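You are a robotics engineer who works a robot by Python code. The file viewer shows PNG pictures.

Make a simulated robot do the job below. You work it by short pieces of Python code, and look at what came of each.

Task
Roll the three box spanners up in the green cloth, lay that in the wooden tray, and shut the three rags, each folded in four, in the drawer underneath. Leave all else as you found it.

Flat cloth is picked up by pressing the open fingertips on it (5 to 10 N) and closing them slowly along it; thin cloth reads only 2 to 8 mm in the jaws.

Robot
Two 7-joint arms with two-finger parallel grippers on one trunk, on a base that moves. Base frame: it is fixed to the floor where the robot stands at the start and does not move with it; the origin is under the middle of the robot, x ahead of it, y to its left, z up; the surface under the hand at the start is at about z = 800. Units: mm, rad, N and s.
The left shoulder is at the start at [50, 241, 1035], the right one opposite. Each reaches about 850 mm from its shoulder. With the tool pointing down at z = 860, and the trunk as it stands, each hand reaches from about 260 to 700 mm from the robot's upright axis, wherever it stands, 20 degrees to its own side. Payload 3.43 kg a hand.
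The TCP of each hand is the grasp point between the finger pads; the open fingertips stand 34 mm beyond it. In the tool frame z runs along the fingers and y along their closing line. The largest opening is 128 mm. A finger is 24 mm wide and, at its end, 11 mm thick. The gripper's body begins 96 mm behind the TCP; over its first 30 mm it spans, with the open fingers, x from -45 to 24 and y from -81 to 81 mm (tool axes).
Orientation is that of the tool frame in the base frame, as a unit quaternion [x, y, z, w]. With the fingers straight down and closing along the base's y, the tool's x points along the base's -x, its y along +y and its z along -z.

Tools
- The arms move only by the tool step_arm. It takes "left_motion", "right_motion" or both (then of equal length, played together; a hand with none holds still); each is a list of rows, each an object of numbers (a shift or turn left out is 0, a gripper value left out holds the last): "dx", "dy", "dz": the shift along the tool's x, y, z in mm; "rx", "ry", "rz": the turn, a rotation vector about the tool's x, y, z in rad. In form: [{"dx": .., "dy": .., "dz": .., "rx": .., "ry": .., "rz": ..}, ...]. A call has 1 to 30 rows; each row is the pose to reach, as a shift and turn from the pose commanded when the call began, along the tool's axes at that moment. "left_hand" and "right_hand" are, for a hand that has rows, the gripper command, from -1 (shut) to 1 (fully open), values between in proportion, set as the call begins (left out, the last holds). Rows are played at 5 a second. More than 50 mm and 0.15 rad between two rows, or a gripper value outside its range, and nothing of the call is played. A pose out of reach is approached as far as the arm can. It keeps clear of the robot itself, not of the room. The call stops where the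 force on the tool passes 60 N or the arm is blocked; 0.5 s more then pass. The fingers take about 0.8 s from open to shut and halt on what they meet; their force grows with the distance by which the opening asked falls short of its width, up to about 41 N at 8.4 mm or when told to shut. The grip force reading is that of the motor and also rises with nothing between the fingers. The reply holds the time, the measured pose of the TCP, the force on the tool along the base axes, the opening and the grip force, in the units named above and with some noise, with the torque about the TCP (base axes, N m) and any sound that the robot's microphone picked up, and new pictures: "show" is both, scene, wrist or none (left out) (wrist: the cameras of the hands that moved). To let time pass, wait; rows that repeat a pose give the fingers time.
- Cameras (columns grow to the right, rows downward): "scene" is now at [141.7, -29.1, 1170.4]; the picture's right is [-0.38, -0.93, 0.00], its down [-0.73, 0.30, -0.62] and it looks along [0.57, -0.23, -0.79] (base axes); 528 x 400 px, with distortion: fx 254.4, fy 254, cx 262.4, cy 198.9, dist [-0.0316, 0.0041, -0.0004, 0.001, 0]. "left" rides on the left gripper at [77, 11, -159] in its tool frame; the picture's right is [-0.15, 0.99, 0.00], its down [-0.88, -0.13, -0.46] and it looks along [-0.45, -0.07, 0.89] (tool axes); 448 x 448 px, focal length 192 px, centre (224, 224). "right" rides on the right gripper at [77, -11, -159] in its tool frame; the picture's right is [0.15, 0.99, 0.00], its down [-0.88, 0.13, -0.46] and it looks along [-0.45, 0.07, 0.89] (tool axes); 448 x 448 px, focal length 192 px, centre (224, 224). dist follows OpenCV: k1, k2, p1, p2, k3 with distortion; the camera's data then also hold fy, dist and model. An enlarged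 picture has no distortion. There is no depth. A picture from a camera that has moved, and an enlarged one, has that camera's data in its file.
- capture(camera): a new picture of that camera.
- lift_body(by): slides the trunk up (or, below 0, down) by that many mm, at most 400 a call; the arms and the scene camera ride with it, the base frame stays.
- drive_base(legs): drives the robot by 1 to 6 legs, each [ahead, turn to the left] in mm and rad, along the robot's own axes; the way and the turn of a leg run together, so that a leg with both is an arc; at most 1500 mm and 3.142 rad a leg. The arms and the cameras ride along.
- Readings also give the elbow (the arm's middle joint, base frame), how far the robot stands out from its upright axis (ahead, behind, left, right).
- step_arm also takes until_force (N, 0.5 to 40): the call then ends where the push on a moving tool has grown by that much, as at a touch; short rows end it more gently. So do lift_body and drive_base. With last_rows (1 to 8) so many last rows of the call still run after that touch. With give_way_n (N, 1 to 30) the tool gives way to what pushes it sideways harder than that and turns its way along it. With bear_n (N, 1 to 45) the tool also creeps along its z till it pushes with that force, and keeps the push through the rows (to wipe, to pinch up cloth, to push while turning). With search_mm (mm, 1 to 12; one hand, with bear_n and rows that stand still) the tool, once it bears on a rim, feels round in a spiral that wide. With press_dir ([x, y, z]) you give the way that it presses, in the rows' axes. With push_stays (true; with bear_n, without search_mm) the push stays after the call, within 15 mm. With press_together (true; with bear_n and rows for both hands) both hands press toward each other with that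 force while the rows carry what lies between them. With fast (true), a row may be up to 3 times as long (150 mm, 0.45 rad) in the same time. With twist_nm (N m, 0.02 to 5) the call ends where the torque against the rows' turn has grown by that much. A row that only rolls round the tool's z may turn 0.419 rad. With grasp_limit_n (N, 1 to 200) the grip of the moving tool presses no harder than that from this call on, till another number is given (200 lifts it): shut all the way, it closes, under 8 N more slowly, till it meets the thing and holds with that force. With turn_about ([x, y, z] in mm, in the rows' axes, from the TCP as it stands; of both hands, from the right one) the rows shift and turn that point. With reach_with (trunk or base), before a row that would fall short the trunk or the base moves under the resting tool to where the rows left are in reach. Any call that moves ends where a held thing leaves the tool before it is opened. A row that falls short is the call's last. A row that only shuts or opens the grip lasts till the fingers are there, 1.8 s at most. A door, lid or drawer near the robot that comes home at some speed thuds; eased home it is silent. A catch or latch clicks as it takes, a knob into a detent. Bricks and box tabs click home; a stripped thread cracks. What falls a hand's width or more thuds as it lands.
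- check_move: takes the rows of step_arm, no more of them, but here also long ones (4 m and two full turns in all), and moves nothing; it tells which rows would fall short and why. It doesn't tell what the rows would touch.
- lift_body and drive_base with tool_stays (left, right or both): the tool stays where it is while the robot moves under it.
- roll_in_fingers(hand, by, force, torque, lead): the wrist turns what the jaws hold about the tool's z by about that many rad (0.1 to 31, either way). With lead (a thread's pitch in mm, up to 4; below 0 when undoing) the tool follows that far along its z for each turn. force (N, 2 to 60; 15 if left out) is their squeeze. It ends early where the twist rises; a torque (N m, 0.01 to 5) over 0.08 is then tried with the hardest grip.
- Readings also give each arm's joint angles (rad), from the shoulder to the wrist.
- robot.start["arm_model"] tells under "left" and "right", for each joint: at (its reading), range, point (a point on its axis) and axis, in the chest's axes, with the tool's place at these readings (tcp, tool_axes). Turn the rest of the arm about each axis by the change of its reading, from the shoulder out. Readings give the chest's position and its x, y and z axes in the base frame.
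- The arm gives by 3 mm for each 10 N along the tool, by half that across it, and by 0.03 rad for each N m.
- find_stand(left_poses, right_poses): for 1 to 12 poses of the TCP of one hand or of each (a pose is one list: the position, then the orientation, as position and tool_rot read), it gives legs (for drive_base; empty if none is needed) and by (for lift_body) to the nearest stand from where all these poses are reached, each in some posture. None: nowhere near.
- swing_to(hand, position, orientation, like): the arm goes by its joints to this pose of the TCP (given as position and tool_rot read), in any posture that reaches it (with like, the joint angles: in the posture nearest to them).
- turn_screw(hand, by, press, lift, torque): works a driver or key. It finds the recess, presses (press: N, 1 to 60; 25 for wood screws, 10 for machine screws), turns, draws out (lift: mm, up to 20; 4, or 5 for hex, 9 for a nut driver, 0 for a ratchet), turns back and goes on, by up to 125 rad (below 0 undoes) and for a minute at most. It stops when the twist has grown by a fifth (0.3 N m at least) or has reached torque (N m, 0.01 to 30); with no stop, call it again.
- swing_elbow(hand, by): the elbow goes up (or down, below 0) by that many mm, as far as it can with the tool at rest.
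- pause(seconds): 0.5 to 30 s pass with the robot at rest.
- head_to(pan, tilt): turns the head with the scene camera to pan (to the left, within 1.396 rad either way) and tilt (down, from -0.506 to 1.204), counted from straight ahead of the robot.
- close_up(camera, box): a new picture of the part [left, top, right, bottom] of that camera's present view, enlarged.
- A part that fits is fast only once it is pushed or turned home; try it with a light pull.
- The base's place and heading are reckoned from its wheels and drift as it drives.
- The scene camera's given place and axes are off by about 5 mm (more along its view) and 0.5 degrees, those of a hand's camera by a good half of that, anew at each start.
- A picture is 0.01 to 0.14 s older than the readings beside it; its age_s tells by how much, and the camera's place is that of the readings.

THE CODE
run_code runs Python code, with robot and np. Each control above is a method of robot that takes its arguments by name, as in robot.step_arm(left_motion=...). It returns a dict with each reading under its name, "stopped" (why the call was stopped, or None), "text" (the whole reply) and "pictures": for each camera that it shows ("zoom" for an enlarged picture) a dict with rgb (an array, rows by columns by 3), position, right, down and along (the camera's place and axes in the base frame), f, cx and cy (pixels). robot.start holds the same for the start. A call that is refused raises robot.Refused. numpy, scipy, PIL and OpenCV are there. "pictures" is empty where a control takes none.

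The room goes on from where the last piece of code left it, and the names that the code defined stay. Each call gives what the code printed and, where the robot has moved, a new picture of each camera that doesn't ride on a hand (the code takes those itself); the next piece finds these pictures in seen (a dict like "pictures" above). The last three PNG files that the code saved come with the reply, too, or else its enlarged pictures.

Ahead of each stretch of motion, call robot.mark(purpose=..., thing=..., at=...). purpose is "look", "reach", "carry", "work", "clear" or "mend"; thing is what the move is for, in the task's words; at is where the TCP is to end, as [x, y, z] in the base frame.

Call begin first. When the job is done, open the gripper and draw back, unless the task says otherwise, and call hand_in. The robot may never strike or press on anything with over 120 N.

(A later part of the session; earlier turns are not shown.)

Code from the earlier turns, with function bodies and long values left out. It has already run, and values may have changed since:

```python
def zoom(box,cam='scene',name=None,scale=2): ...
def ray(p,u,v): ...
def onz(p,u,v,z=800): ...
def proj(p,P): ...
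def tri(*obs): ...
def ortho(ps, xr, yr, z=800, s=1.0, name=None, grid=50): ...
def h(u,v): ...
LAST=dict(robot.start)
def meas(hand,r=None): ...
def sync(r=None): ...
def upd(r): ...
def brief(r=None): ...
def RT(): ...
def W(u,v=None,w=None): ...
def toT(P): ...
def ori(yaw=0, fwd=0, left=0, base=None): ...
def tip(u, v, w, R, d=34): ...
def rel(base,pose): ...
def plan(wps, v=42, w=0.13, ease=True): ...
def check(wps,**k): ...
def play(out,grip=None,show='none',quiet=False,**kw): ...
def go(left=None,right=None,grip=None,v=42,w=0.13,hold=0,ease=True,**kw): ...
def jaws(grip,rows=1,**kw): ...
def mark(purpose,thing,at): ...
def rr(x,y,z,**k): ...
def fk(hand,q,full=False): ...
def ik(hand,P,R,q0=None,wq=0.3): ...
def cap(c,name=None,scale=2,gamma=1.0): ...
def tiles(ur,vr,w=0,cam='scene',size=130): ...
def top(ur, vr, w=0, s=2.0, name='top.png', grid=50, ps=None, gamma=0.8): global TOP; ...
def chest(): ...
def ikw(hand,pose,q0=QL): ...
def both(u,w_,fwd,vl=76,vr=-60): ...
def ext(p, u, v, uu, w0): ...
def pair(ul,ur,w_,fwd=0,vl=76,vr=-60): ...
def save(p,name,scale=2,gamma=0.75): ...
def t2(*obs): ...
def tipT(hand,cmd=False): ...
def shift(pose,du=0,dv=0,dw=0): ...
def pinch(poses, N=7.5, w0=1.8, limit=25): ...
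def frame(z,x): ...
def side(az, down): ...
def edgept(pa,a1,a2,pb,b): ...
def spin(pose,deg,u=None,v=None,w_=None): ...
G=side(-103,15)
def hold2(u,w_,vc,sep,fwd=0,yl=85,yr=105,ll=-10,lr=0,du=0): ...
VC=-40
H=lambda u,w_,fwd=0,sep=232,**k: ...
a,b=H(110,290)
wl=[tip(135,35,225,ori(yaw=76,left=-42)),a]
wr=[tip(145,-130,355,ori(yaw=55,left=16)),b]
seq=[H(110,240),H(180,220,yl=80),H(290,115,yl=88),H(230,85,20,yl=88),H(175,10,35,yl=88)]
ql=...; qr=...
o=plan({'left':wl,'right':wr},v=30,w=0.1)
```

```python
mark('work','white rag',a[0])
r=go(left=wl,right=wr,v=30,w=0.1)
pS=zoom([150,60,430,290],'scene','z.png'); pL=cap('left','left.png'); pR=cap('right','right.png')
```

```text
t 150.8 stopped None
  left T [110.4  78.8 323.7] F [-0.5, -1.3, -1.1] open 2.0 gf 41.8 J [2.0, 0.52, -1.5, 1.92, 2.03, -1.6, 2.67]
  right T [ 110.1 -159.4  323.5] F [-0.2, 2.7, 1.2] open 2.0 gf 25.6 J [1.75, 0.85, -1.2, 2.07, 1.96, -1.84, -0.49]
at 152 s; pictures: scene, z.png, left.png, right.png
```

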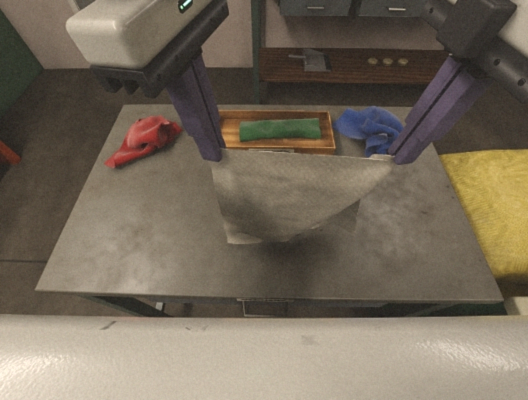

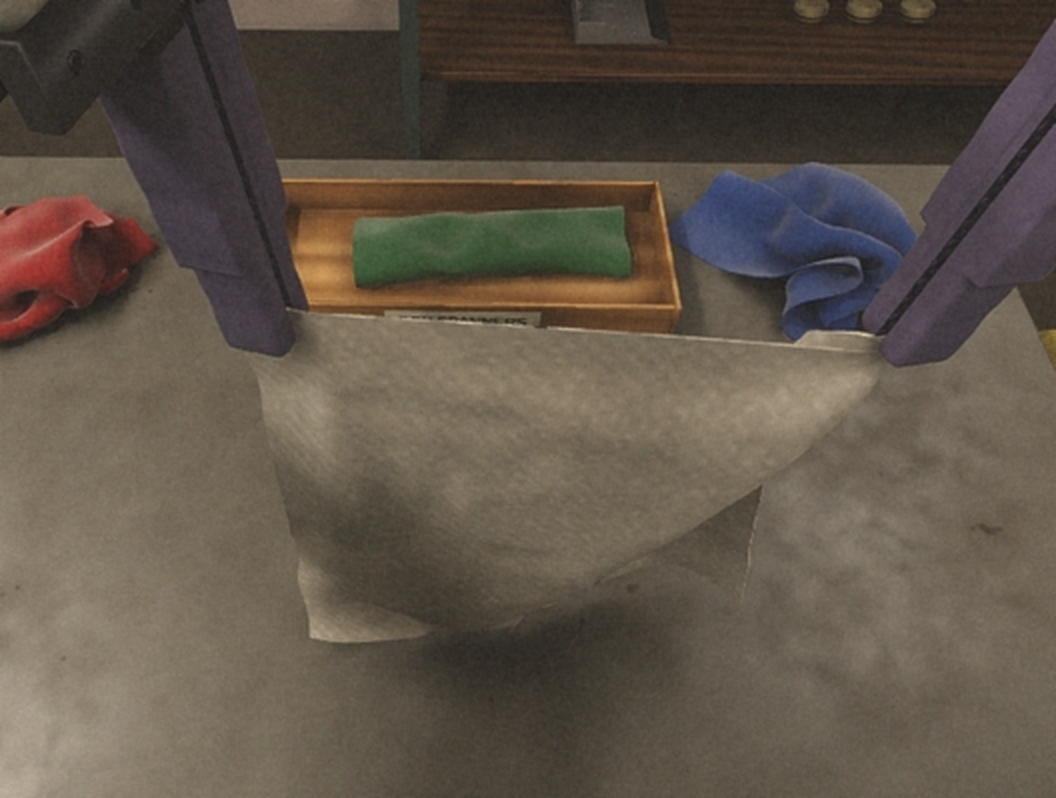

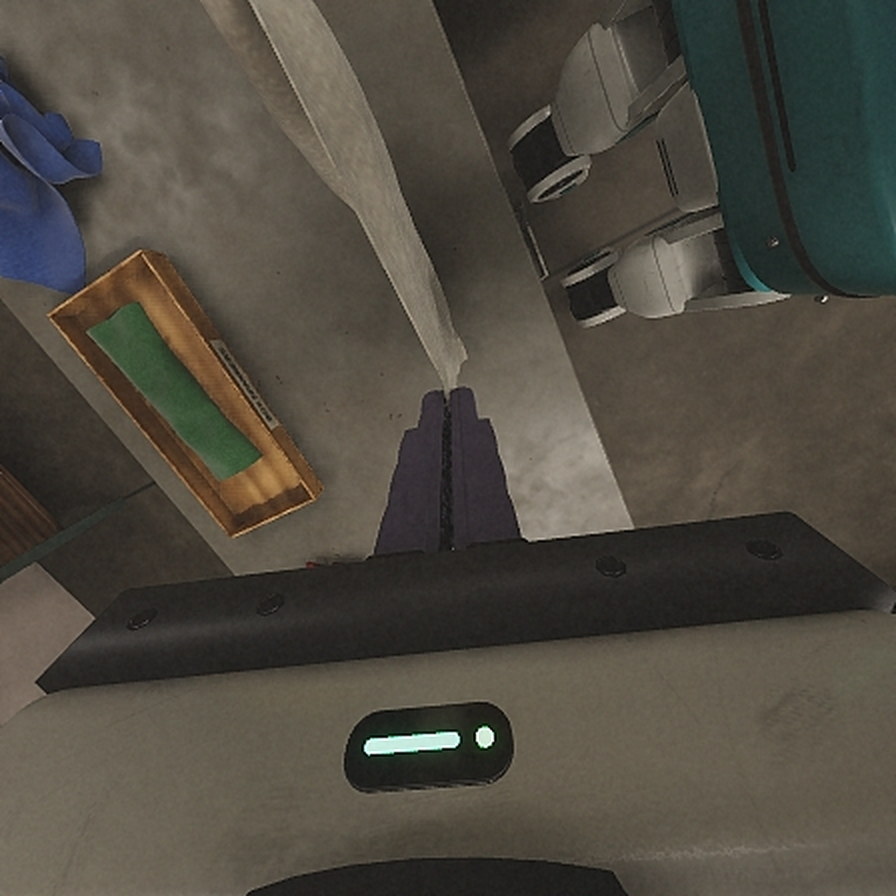

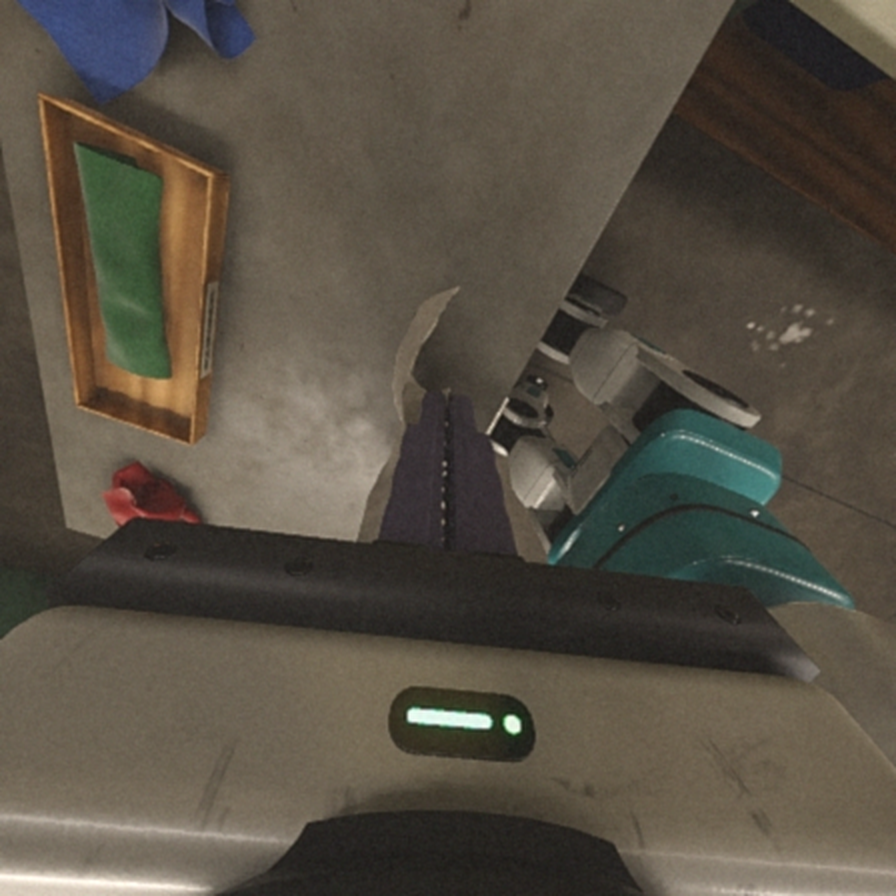

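```python
pS=zoom([335,125,425,195],'scene','z.png'); pR=zoom([160,130,290,280],'right','right.png'); pL=zoom([60,0,260,200],'left','left.png')
```

```text
at 154 s; pictures: z.png, right.png, left.png
```

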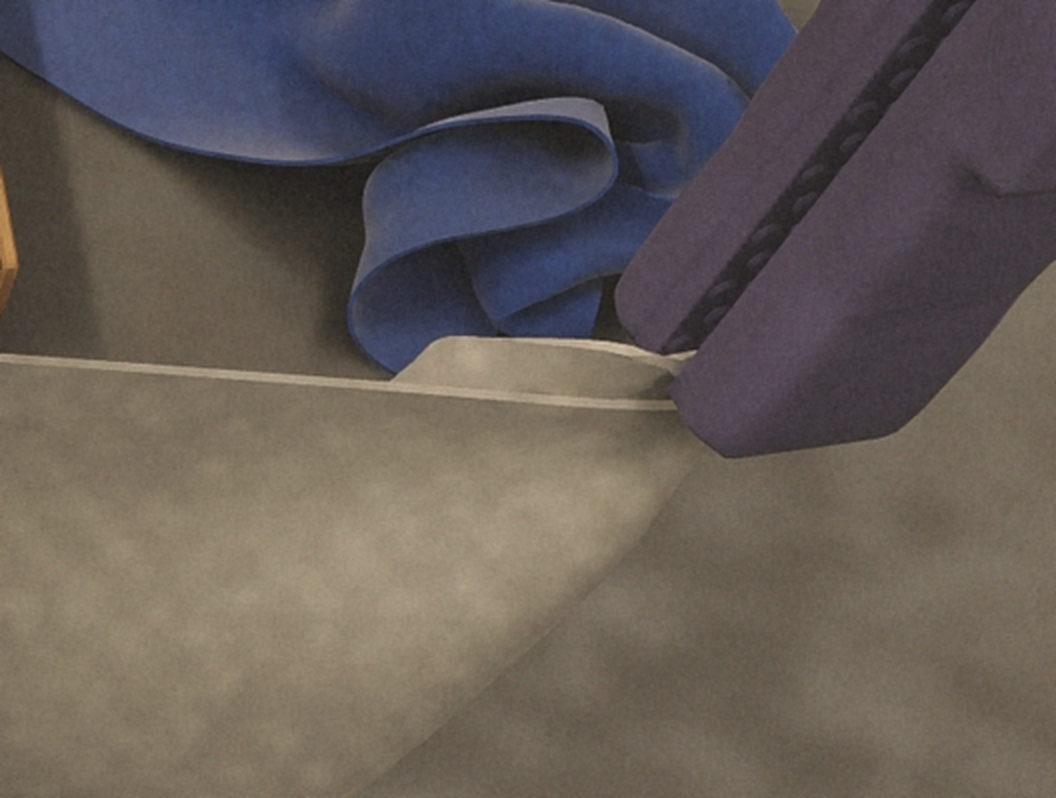

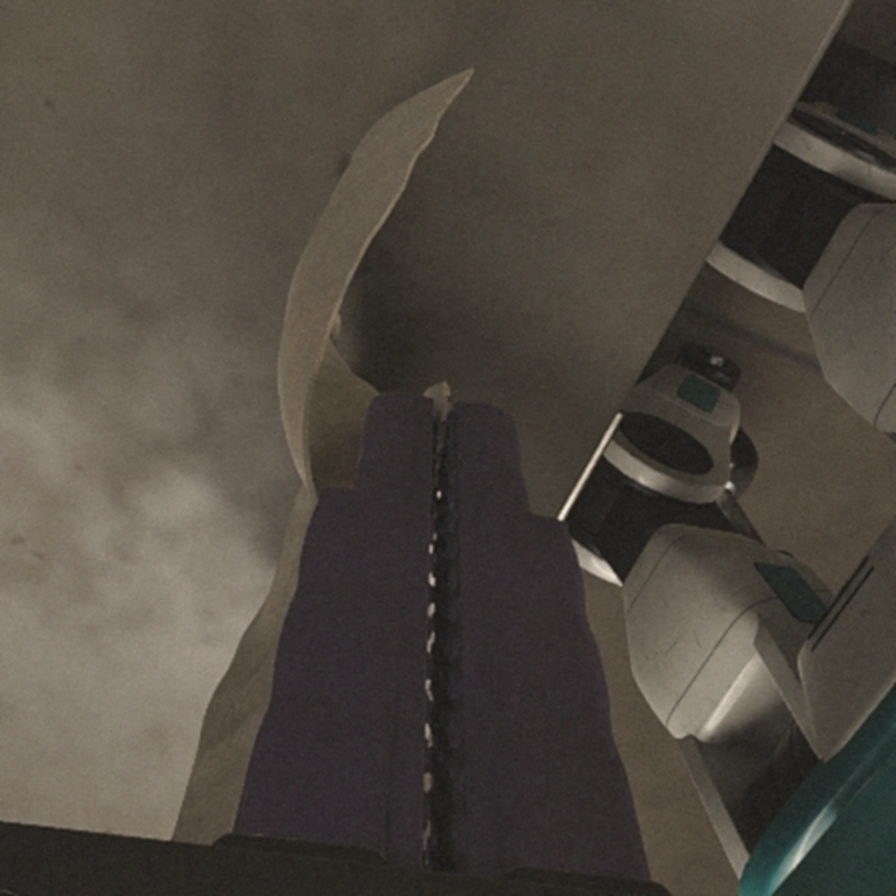

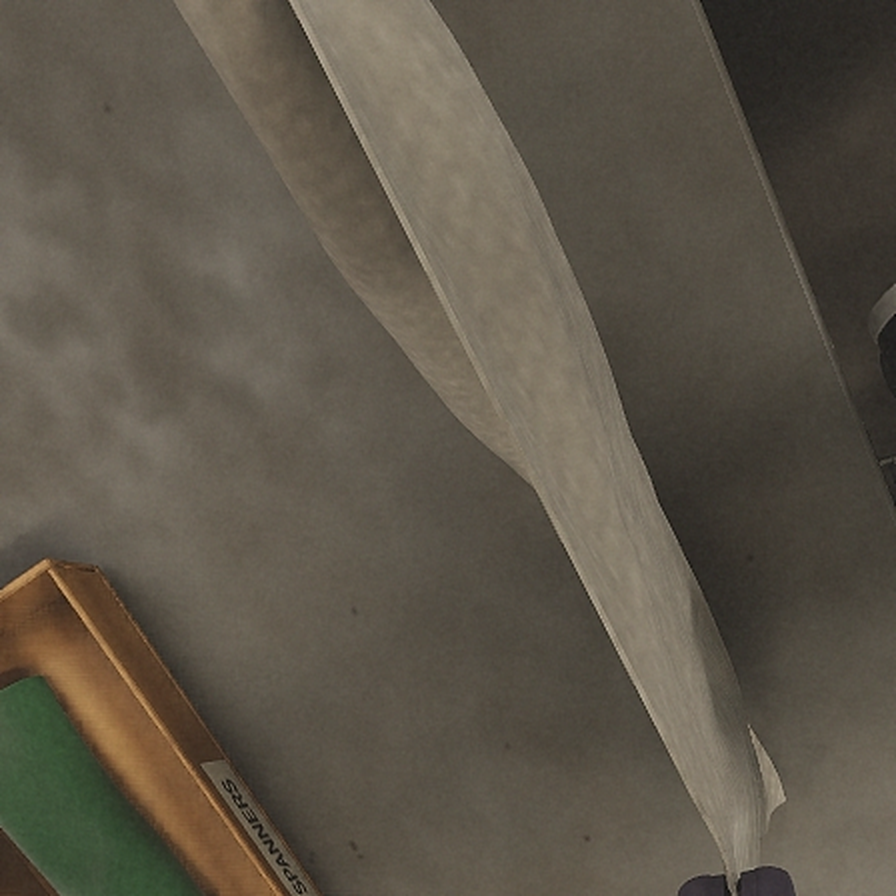

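```python
H=lambda u,w_,fwd=0,sep=236,**k: hold2(u,w_,VC,sep,fwd=fwd,**{**dict(yl=75,yr=-65,ll=-8,lr=8),**k})
m=H(185,290,yr=20,sep=228); a,b=H(260,285)
seq=[H(255,245),H(190,220),H(78,118),H(130,85,-12),H(195,8,-30)]
print(check({'left':[m[0],a]+[q[0] for q in seq],'right':[m[1],b]+[q[1] for q in seq]},w=0.14))
```

```text
every row is in reach
at 154 s; pictures: scene
```

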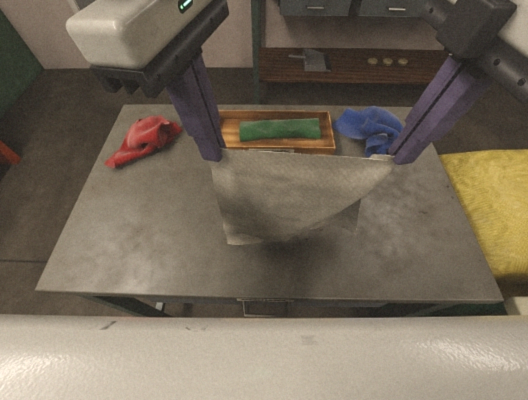

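```python
mark('work','white rag',a[0])
r=go(left=[m[0],a],right=[m[1],b],w=0.14)
pS=zoom([170,50,400,230],'scene','z.png'); pL=cap('left','left.png'); pR=cap('right','right.png')
```

```text
t 158.6 stopped None
  left T [260.2  82.7 318.2] F [-1.8, -0.3, -0.2] open 2.0 gf 41.0 J [1.9, 0.35, -1.57, 1.32, 1.92, -1.64, 2.28]
  right T [ 259.8 -162.3  319.1] F [-1.5, 0.5, -0.1] open 2.0 gf 24.7 J [1.9, 0.67, -1.56, 1.48, 1.9, -1.69, 2.01]
at 160 s; pictures: scene, z.png, left.png, right.png
```

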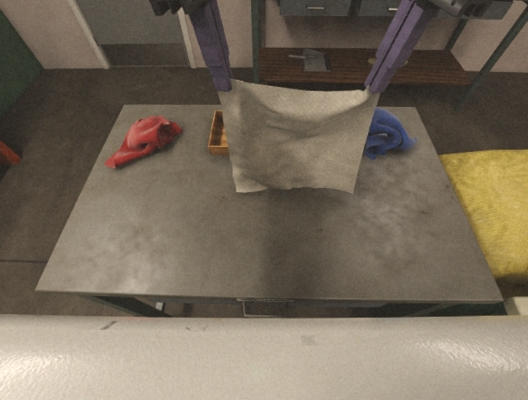

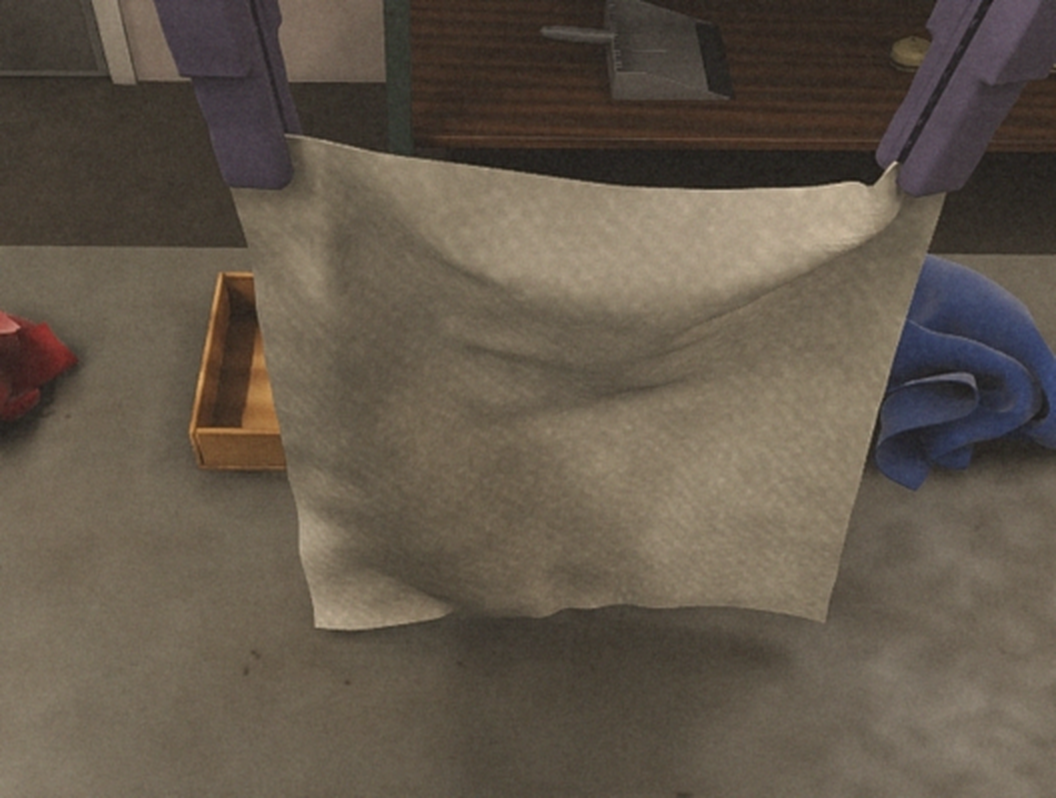

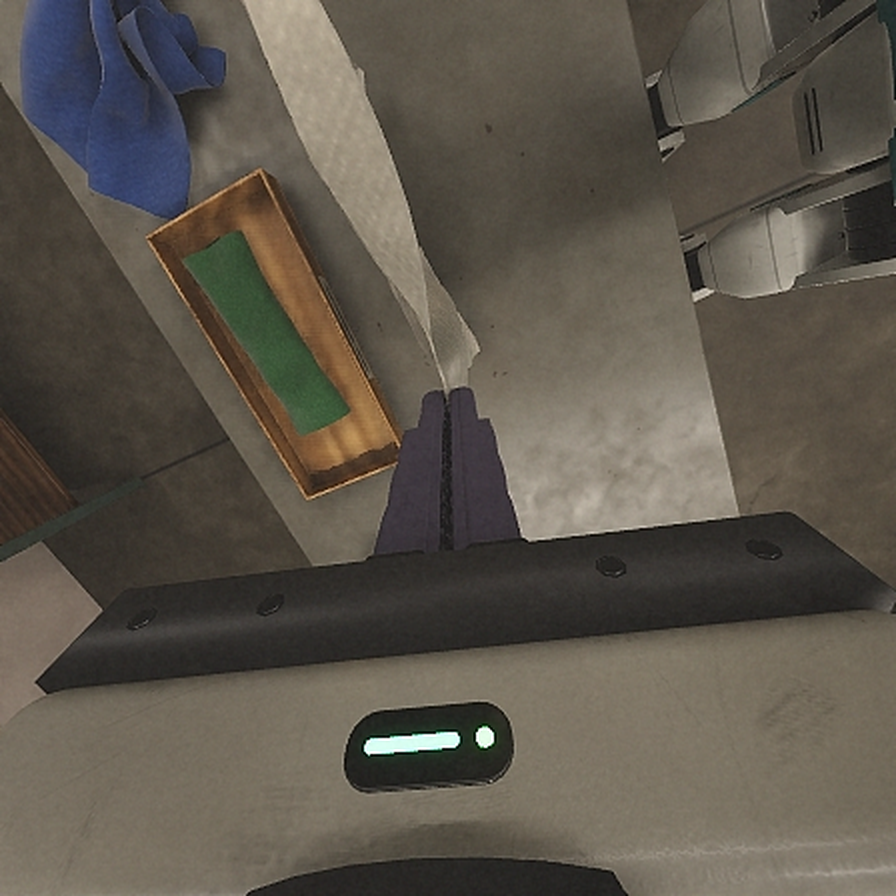

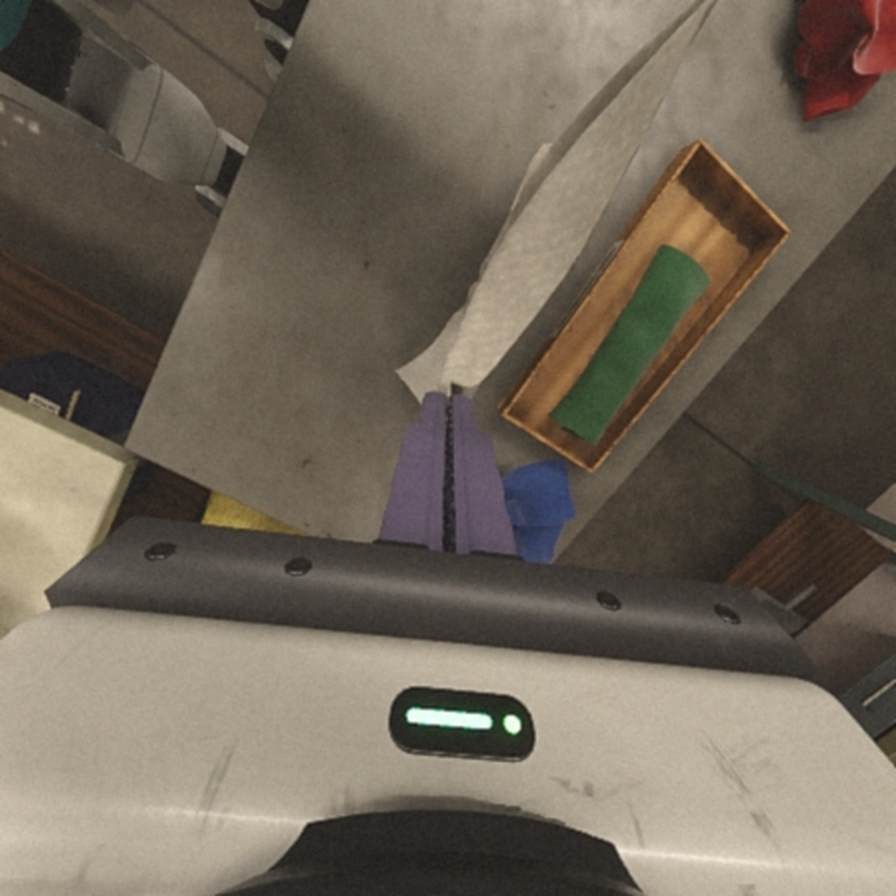

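```python
print(t2((pS,315,628),(pL,478,350)),t2((pS,315,628),(pR,543,143)))
print(t2((pS,826,622),(pR,397,372)),t2((pS,826,622),(pL,360,68)))
print(tipT('left'),tipT('right'))
```

```text
(array([238.4,  80. ,  20.2]), array([0.9, 0.9])) (array([243.3,  83.1,  14.4]), array([1.5, 1.5]))
(array([ 235.9, -193.4,   38.7]), array([0.4, 0.4])) (array([ 243.1, -200.5,   30. ]), array([2.8, 2.8]))
[260.1  78.1 284.5] [ 260.  -157.6  285.4]
at 160 s; pictures: none, as the robot has not moved
```

```python
def H(u,w_,fwd=0,sep=243,dwr=-14,dur=0,**k):
    a,b=hold2(u,w_,VC,sep,fwd=fwd,**{**dict(yl=75,yr=-65,ll=-8,lr=8),**k}); return a,shift(b,dw=dwr,du=dur)
seq=[H(278,268),H(262,259),H(215,252),H(140,200),H(62,135,yl=72,yr=-60)]
print(check({'left':[q[0] for q in seq],'right':[q[1] for q in seq]}))
mark('work','white rag',seq[-1][0][0])
r=go(left=[q[0] for q in seq],right=[q[1] for q in seq],v=[12,12,18,22,22])
pL=cap('left','left.png'); pR=cap('right','right.png')
_=top((0,300),(-240,140),w=2,s=2.6,name='a.png',grid=10)
```

```text
every row is in reach
t 165.7 stopped None
  left T [ 61.6  86.3 169. ] F [0.5, 0.7, 0.9] open 2.0 gf 40.6 J [1.74, 0.61, -1.71, 2.26, 1.65, -1.31, 2.88]
  right T [  61.8 -166.2  154.3] F [1.0, 0.1, 0.4] open 2.0 gf 25.0 J [1.68, 1.05, -1.73, 2.41, 1.59, -1.35, 2.42]
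at 166 s; pictures: scene, left.png, right.png, a.png
```

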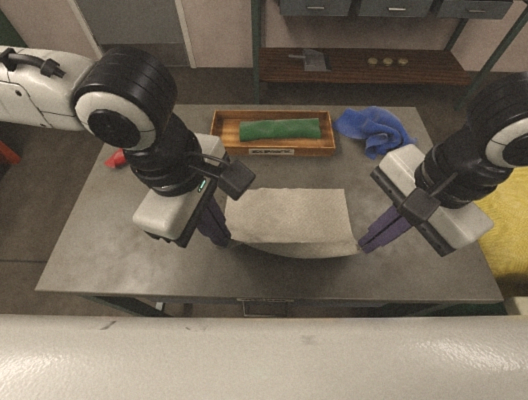

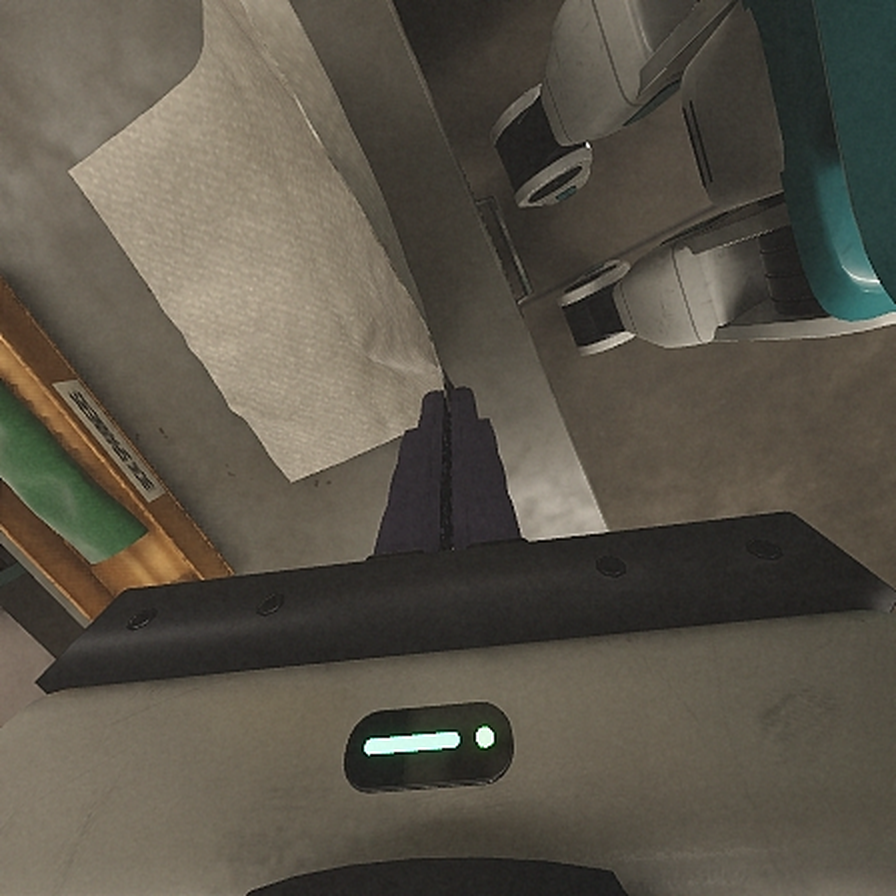

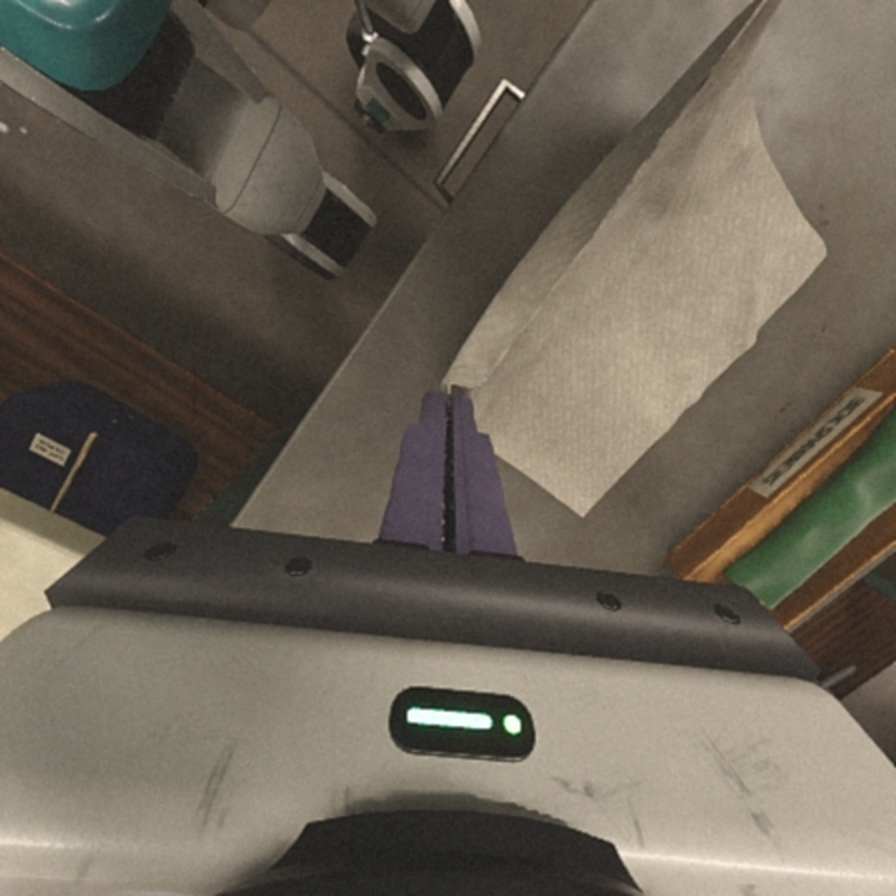

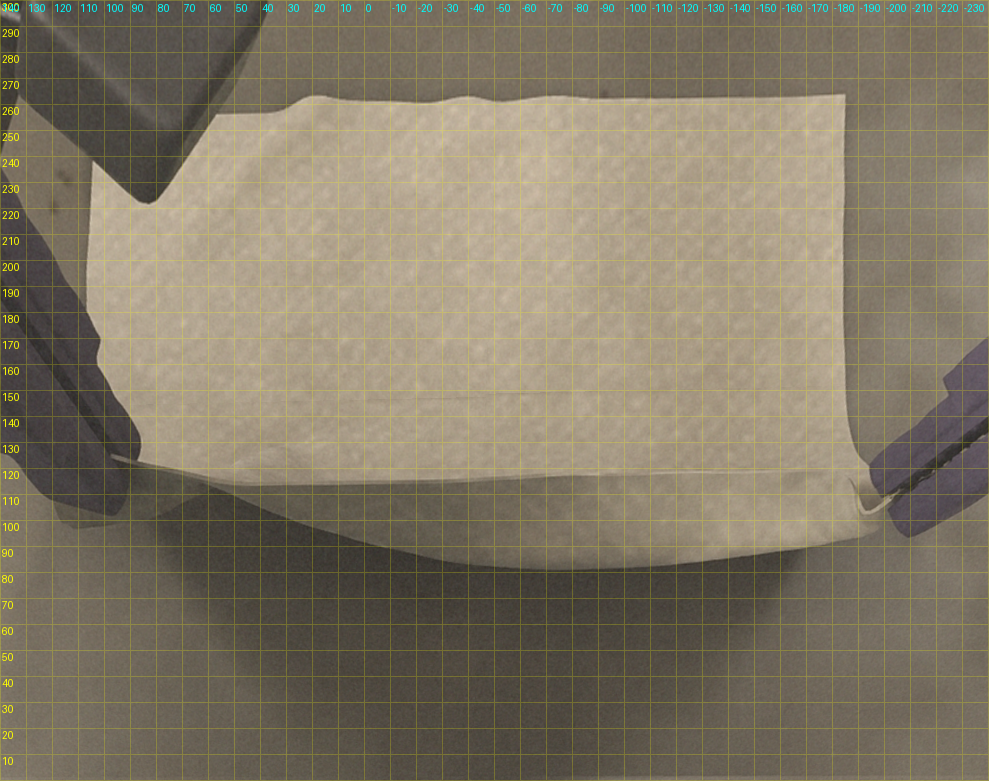

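```python
def P2(l,r_,fl=0,fr=0,yl=80,yr=-72,ll=-6,lr=6): return tip(*l,ori(yaw=yl,fwd=fl,left=ll)),tip(*r_,ori(yaw=yr,fwd=fr,left=lr))
seq=[P2((105,85,132),(107,-162,122),-3,-2,75,-65),P2((155,88,114),(158,-162,105),-12,-6,80,-72),P2((203,90,72),(207,-163,66),-22,-10,86,-80,-4,4),P2((231,91,30),(236,-163,26),-30,-12,90,-88,-2,2),P2((238,91,12),(244,-163,8),-32,-12,90,-90,0,0)]
print(check({'left':[q[0] for q in seq],'right':[q[1] for q in seq]}))
mark('work','white rag',seq[-1][0][0])
r=go(left=[q[0] for q in seq],right=[q[1] for q in seq],v=[22,22,22,18,10])
pL=zoom([110,90,340,320],'left','left.png'); pR=zoom([110,90,340,320],'right','right.png')
_=top((60,320),(-240,140),w=3,s=2.6,name='a.png',grid=10)
```

```text
left hand would fall short: row 7 (row 7: joint 4 at its end (1 is at the shoulder); short by 12.0 mm and 0.035 rad; the last pose is in reach with the trunk moved by -100.0 mm; with reach_with the robot looks for a place from which the rows are in reach)
!! off left 11.6 0.03
!! off right 4.3 0.014
t: 169.5
left_position: [712.4, -127.1, 851.0]
left_tool_rot: [-0.645, 0.716, 0.19, -0.187]
left_contact_force: [-1.3, 0.1, 1.8]
left_moment: [-0.21, -0.36, 0.21]
left_opening: 2.0
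left_gripper_force: 41.6
left_joint angles: [1.339, -0.215, -1.782, 0.122, 1.894, -1.831, 1.895]
left_elbow: [559.0, -32.0, 1123.0]
left hand out of reach, approached as far as the arm can: row 13 (row 13: the arm is stretched; short by 8.0 mm and 0.017 rad)
right_position: [685.1, -380.7, 845.2]
right_tool_rot: [0.735, 0.67, -0.065, -0.078]
right_contact_force: [-1.7, 0.0, 0.2]
right_moment: [-0.02, -0.42, -0.01]
right_opening: 2.0
right_gripper_force: 25.4
right_joint angles: [1.475, 0.517, -1.81, 1.312, 1.717, -1.407, 2.354]
right_elbow: [505.0, -563.0, 1165.0]
left joints allow a turn about the tool's z of: [4.887, -1.047]
right joints allow a turn about the tool's z of: [0.698, -5.236]
trunk travel left (down, up): [-367.0, 34.0]
robot x, y, heading: [205.4, -161.5, -0.084]
stands out: [680.0, 280.0, 300.0, 450.0]
chest position: [208.5, -160.5, 1196.2]
chest axes: [[0.9968, -0.0797, 0.0], [0.0797, 0.9968, -0.0001], [0.0, 0.0001, 1.0]]
head pan, tilt: [0.0, 1.002]
t 169.5 stopped None
  left T [250.8  92.5  51. ] F [-1.3, 0.1, 1.8] open 2.0 gf 41.6 J [1.34, -0.22, -1.78, 0.12, 1.89, -1.83, 1.9]
  right T [ 249.5 -162.5   45.2] F [-1.7, 0.0, 0.2] open 2.0 gf 25.4 J [1.48, 0.52, -1.81, 1.31, 1.72, -1.41, 2.35]
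at 170 s; pictures: scene, left.png, right.png, a.png
```

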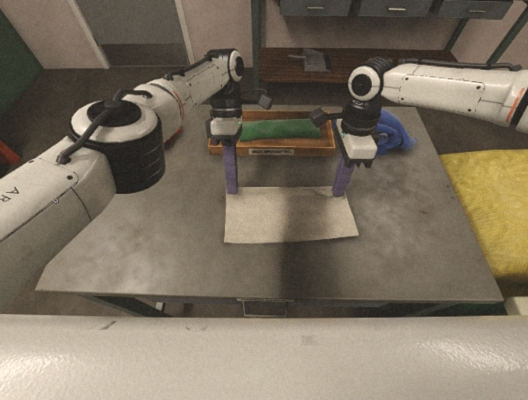

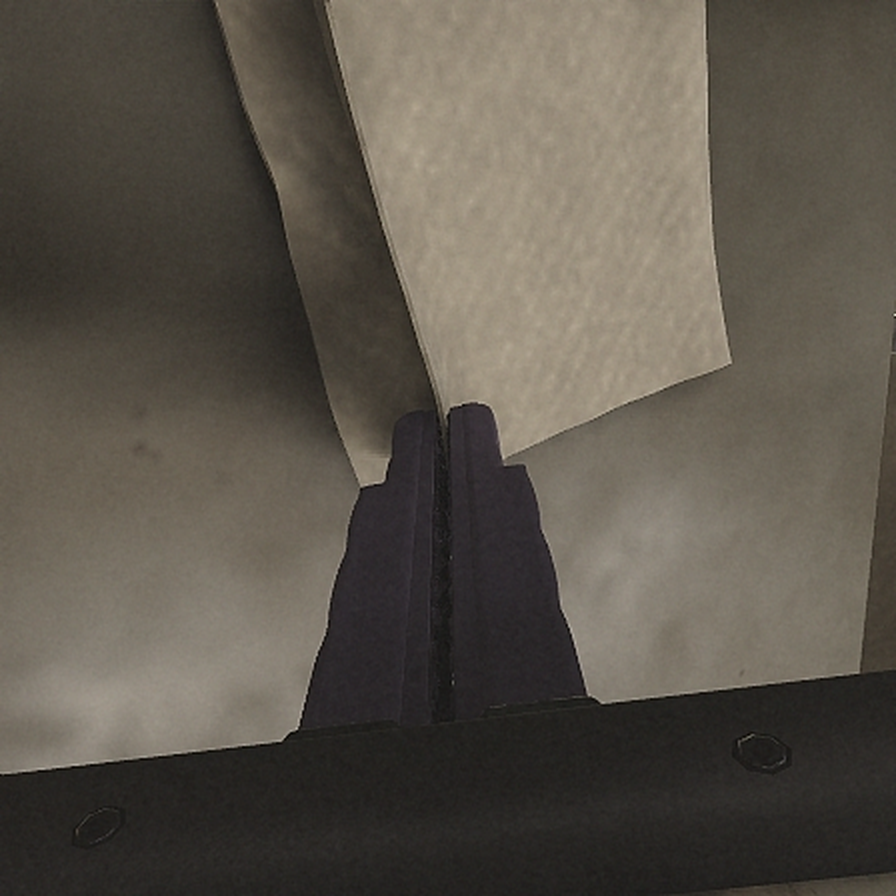

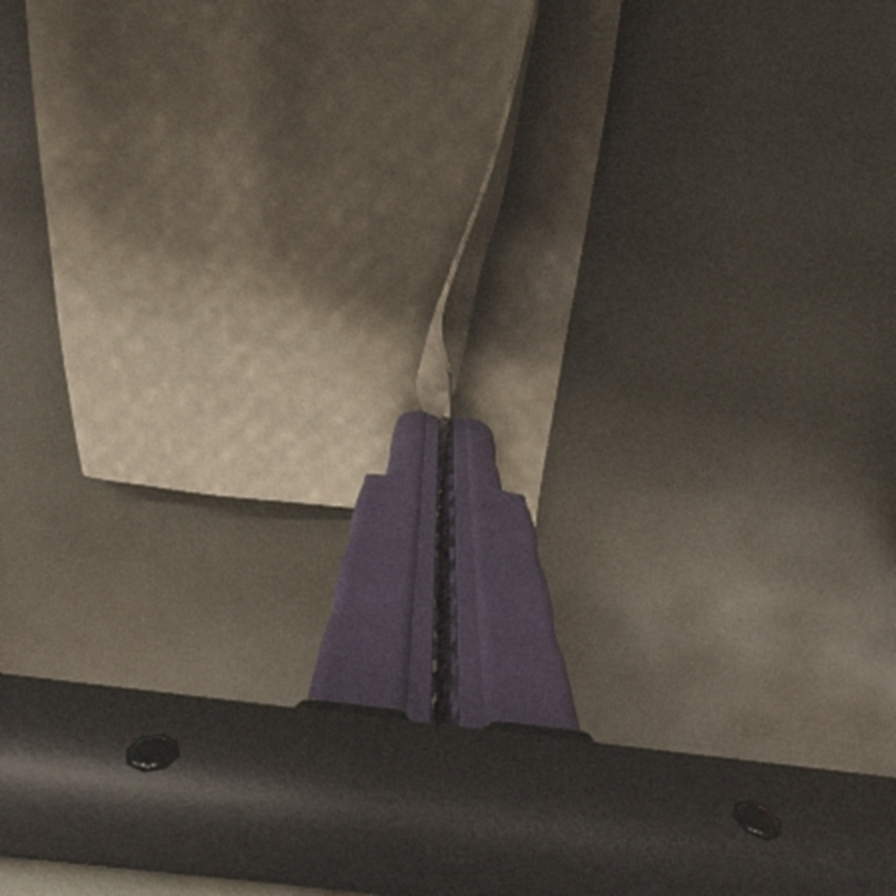

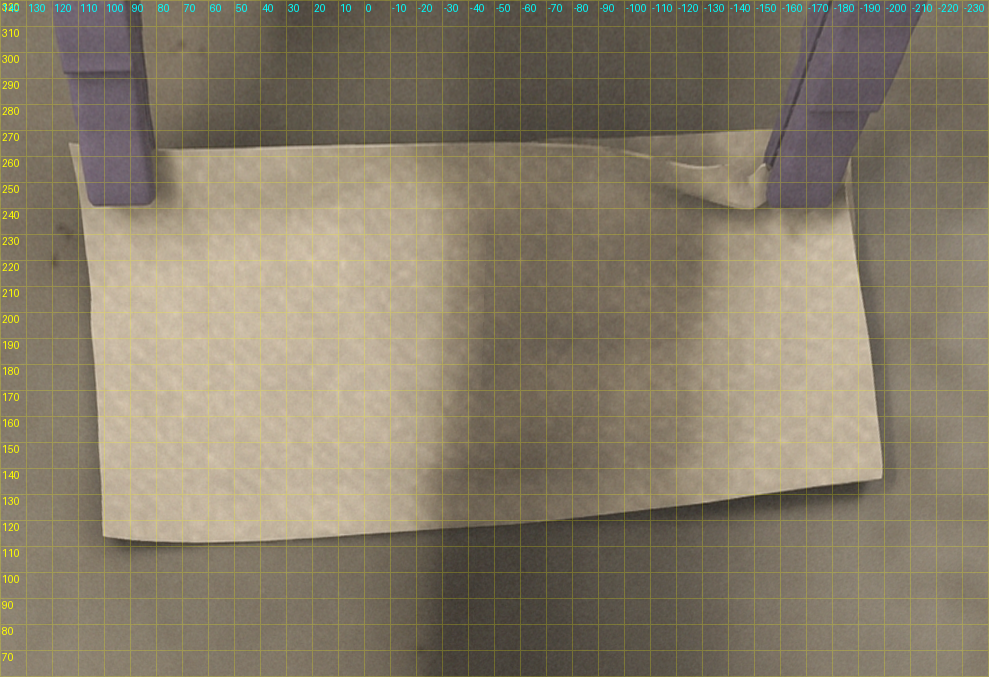

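```python
def safe(left=None,right=None,**k):
    wps={}
    if left is not None: wps['left']=left if isinstance(left,list) else [left]
    if right is not None: wps['right']=right if isinstance(right,list) else [right]
    t=check(wps)
    if not t.startswith('every row'): raise RuntimeError(t)
    return go(left=left,right=right,**k)
a,b=P2((236,92,10),(241,-163,7),-22,-10,90,-90,-2,0)
mark('work','white rag',a[0])
r=safe(left=a,right=b,v=8,quiet=True)
mark('clear','white rag',tip(250,200,90,ori())[0])
r=jaws({'left':18,'right':24},rows=2,grasp_limit_n=200,quiet=True)
a1,b1=P2((250,92,16),(247,-165,14),-17,-8,90,-90,-3,0); a2,b2=P2((268,100,45),(252,-170,50),-8,-3,85,-85,-4,0)
a3=tip(235,215,100,ori(yaw=45)); b3=tip(215,-190,95,ori(yaw=-40))
r=safe(left=[a1,a2,a3],right=[b1,b2,b3],v=[12,25,42])
_=top((60,320),(-240,140),w=3,s=2.6,name='a.png',grid=10)
pR=cap('right','right.png')
```

```text
t 174.5 stopped None
  left T [233.9 215.  134.7] F [-0.6, 1.4, 1.3] open 18.0 gf 0.1 J [1.7, 0.7, -1.82, 1.68, 1.65, -1.39, 1.72]
  right T [ 215.5 -190.5  129.6] F [0.2, 0.4, -0.9] open 24.1 gf 0.1 J [1.65, 0.79, -1.77, 1.8, 1.59, -1.42, 1.72]
at 174 s; pictures: scene, a.png, right.png
```

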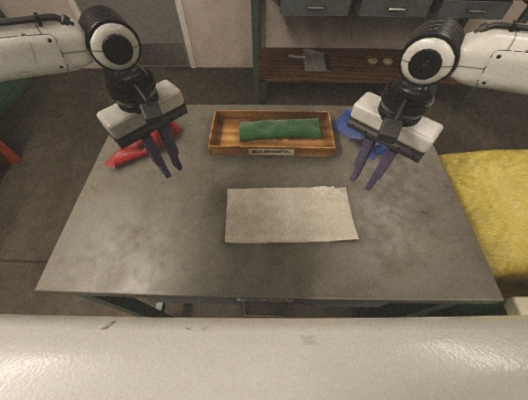

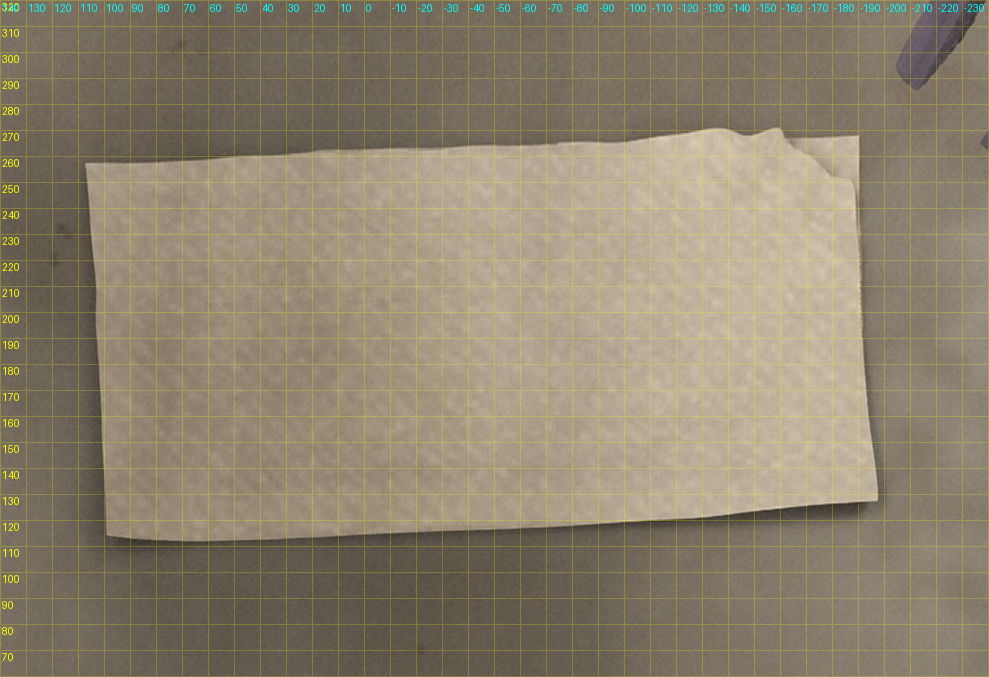

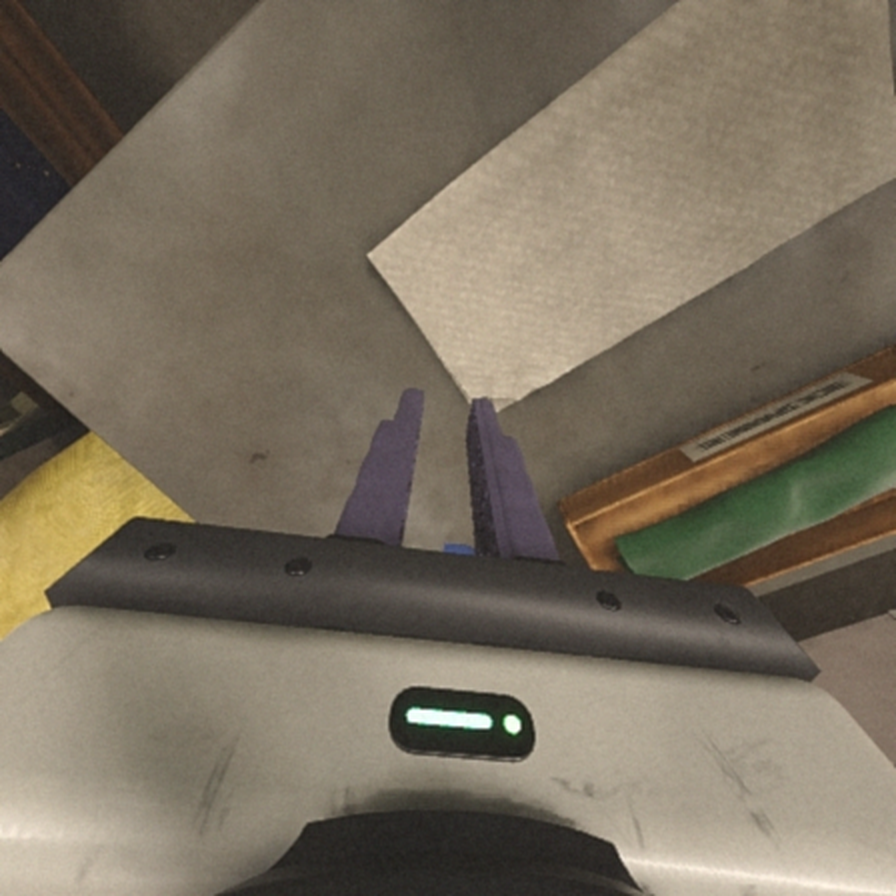

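```python
zoom([315,172,365,210],'scene','z.png')
pSr=zoom([98,105,190,175],'scene','a.png'); pSb=zoom([328,95,424,167],'scene','b.png')
```

```text
at 174 s; pictures: z.png, a.png, b.png
```

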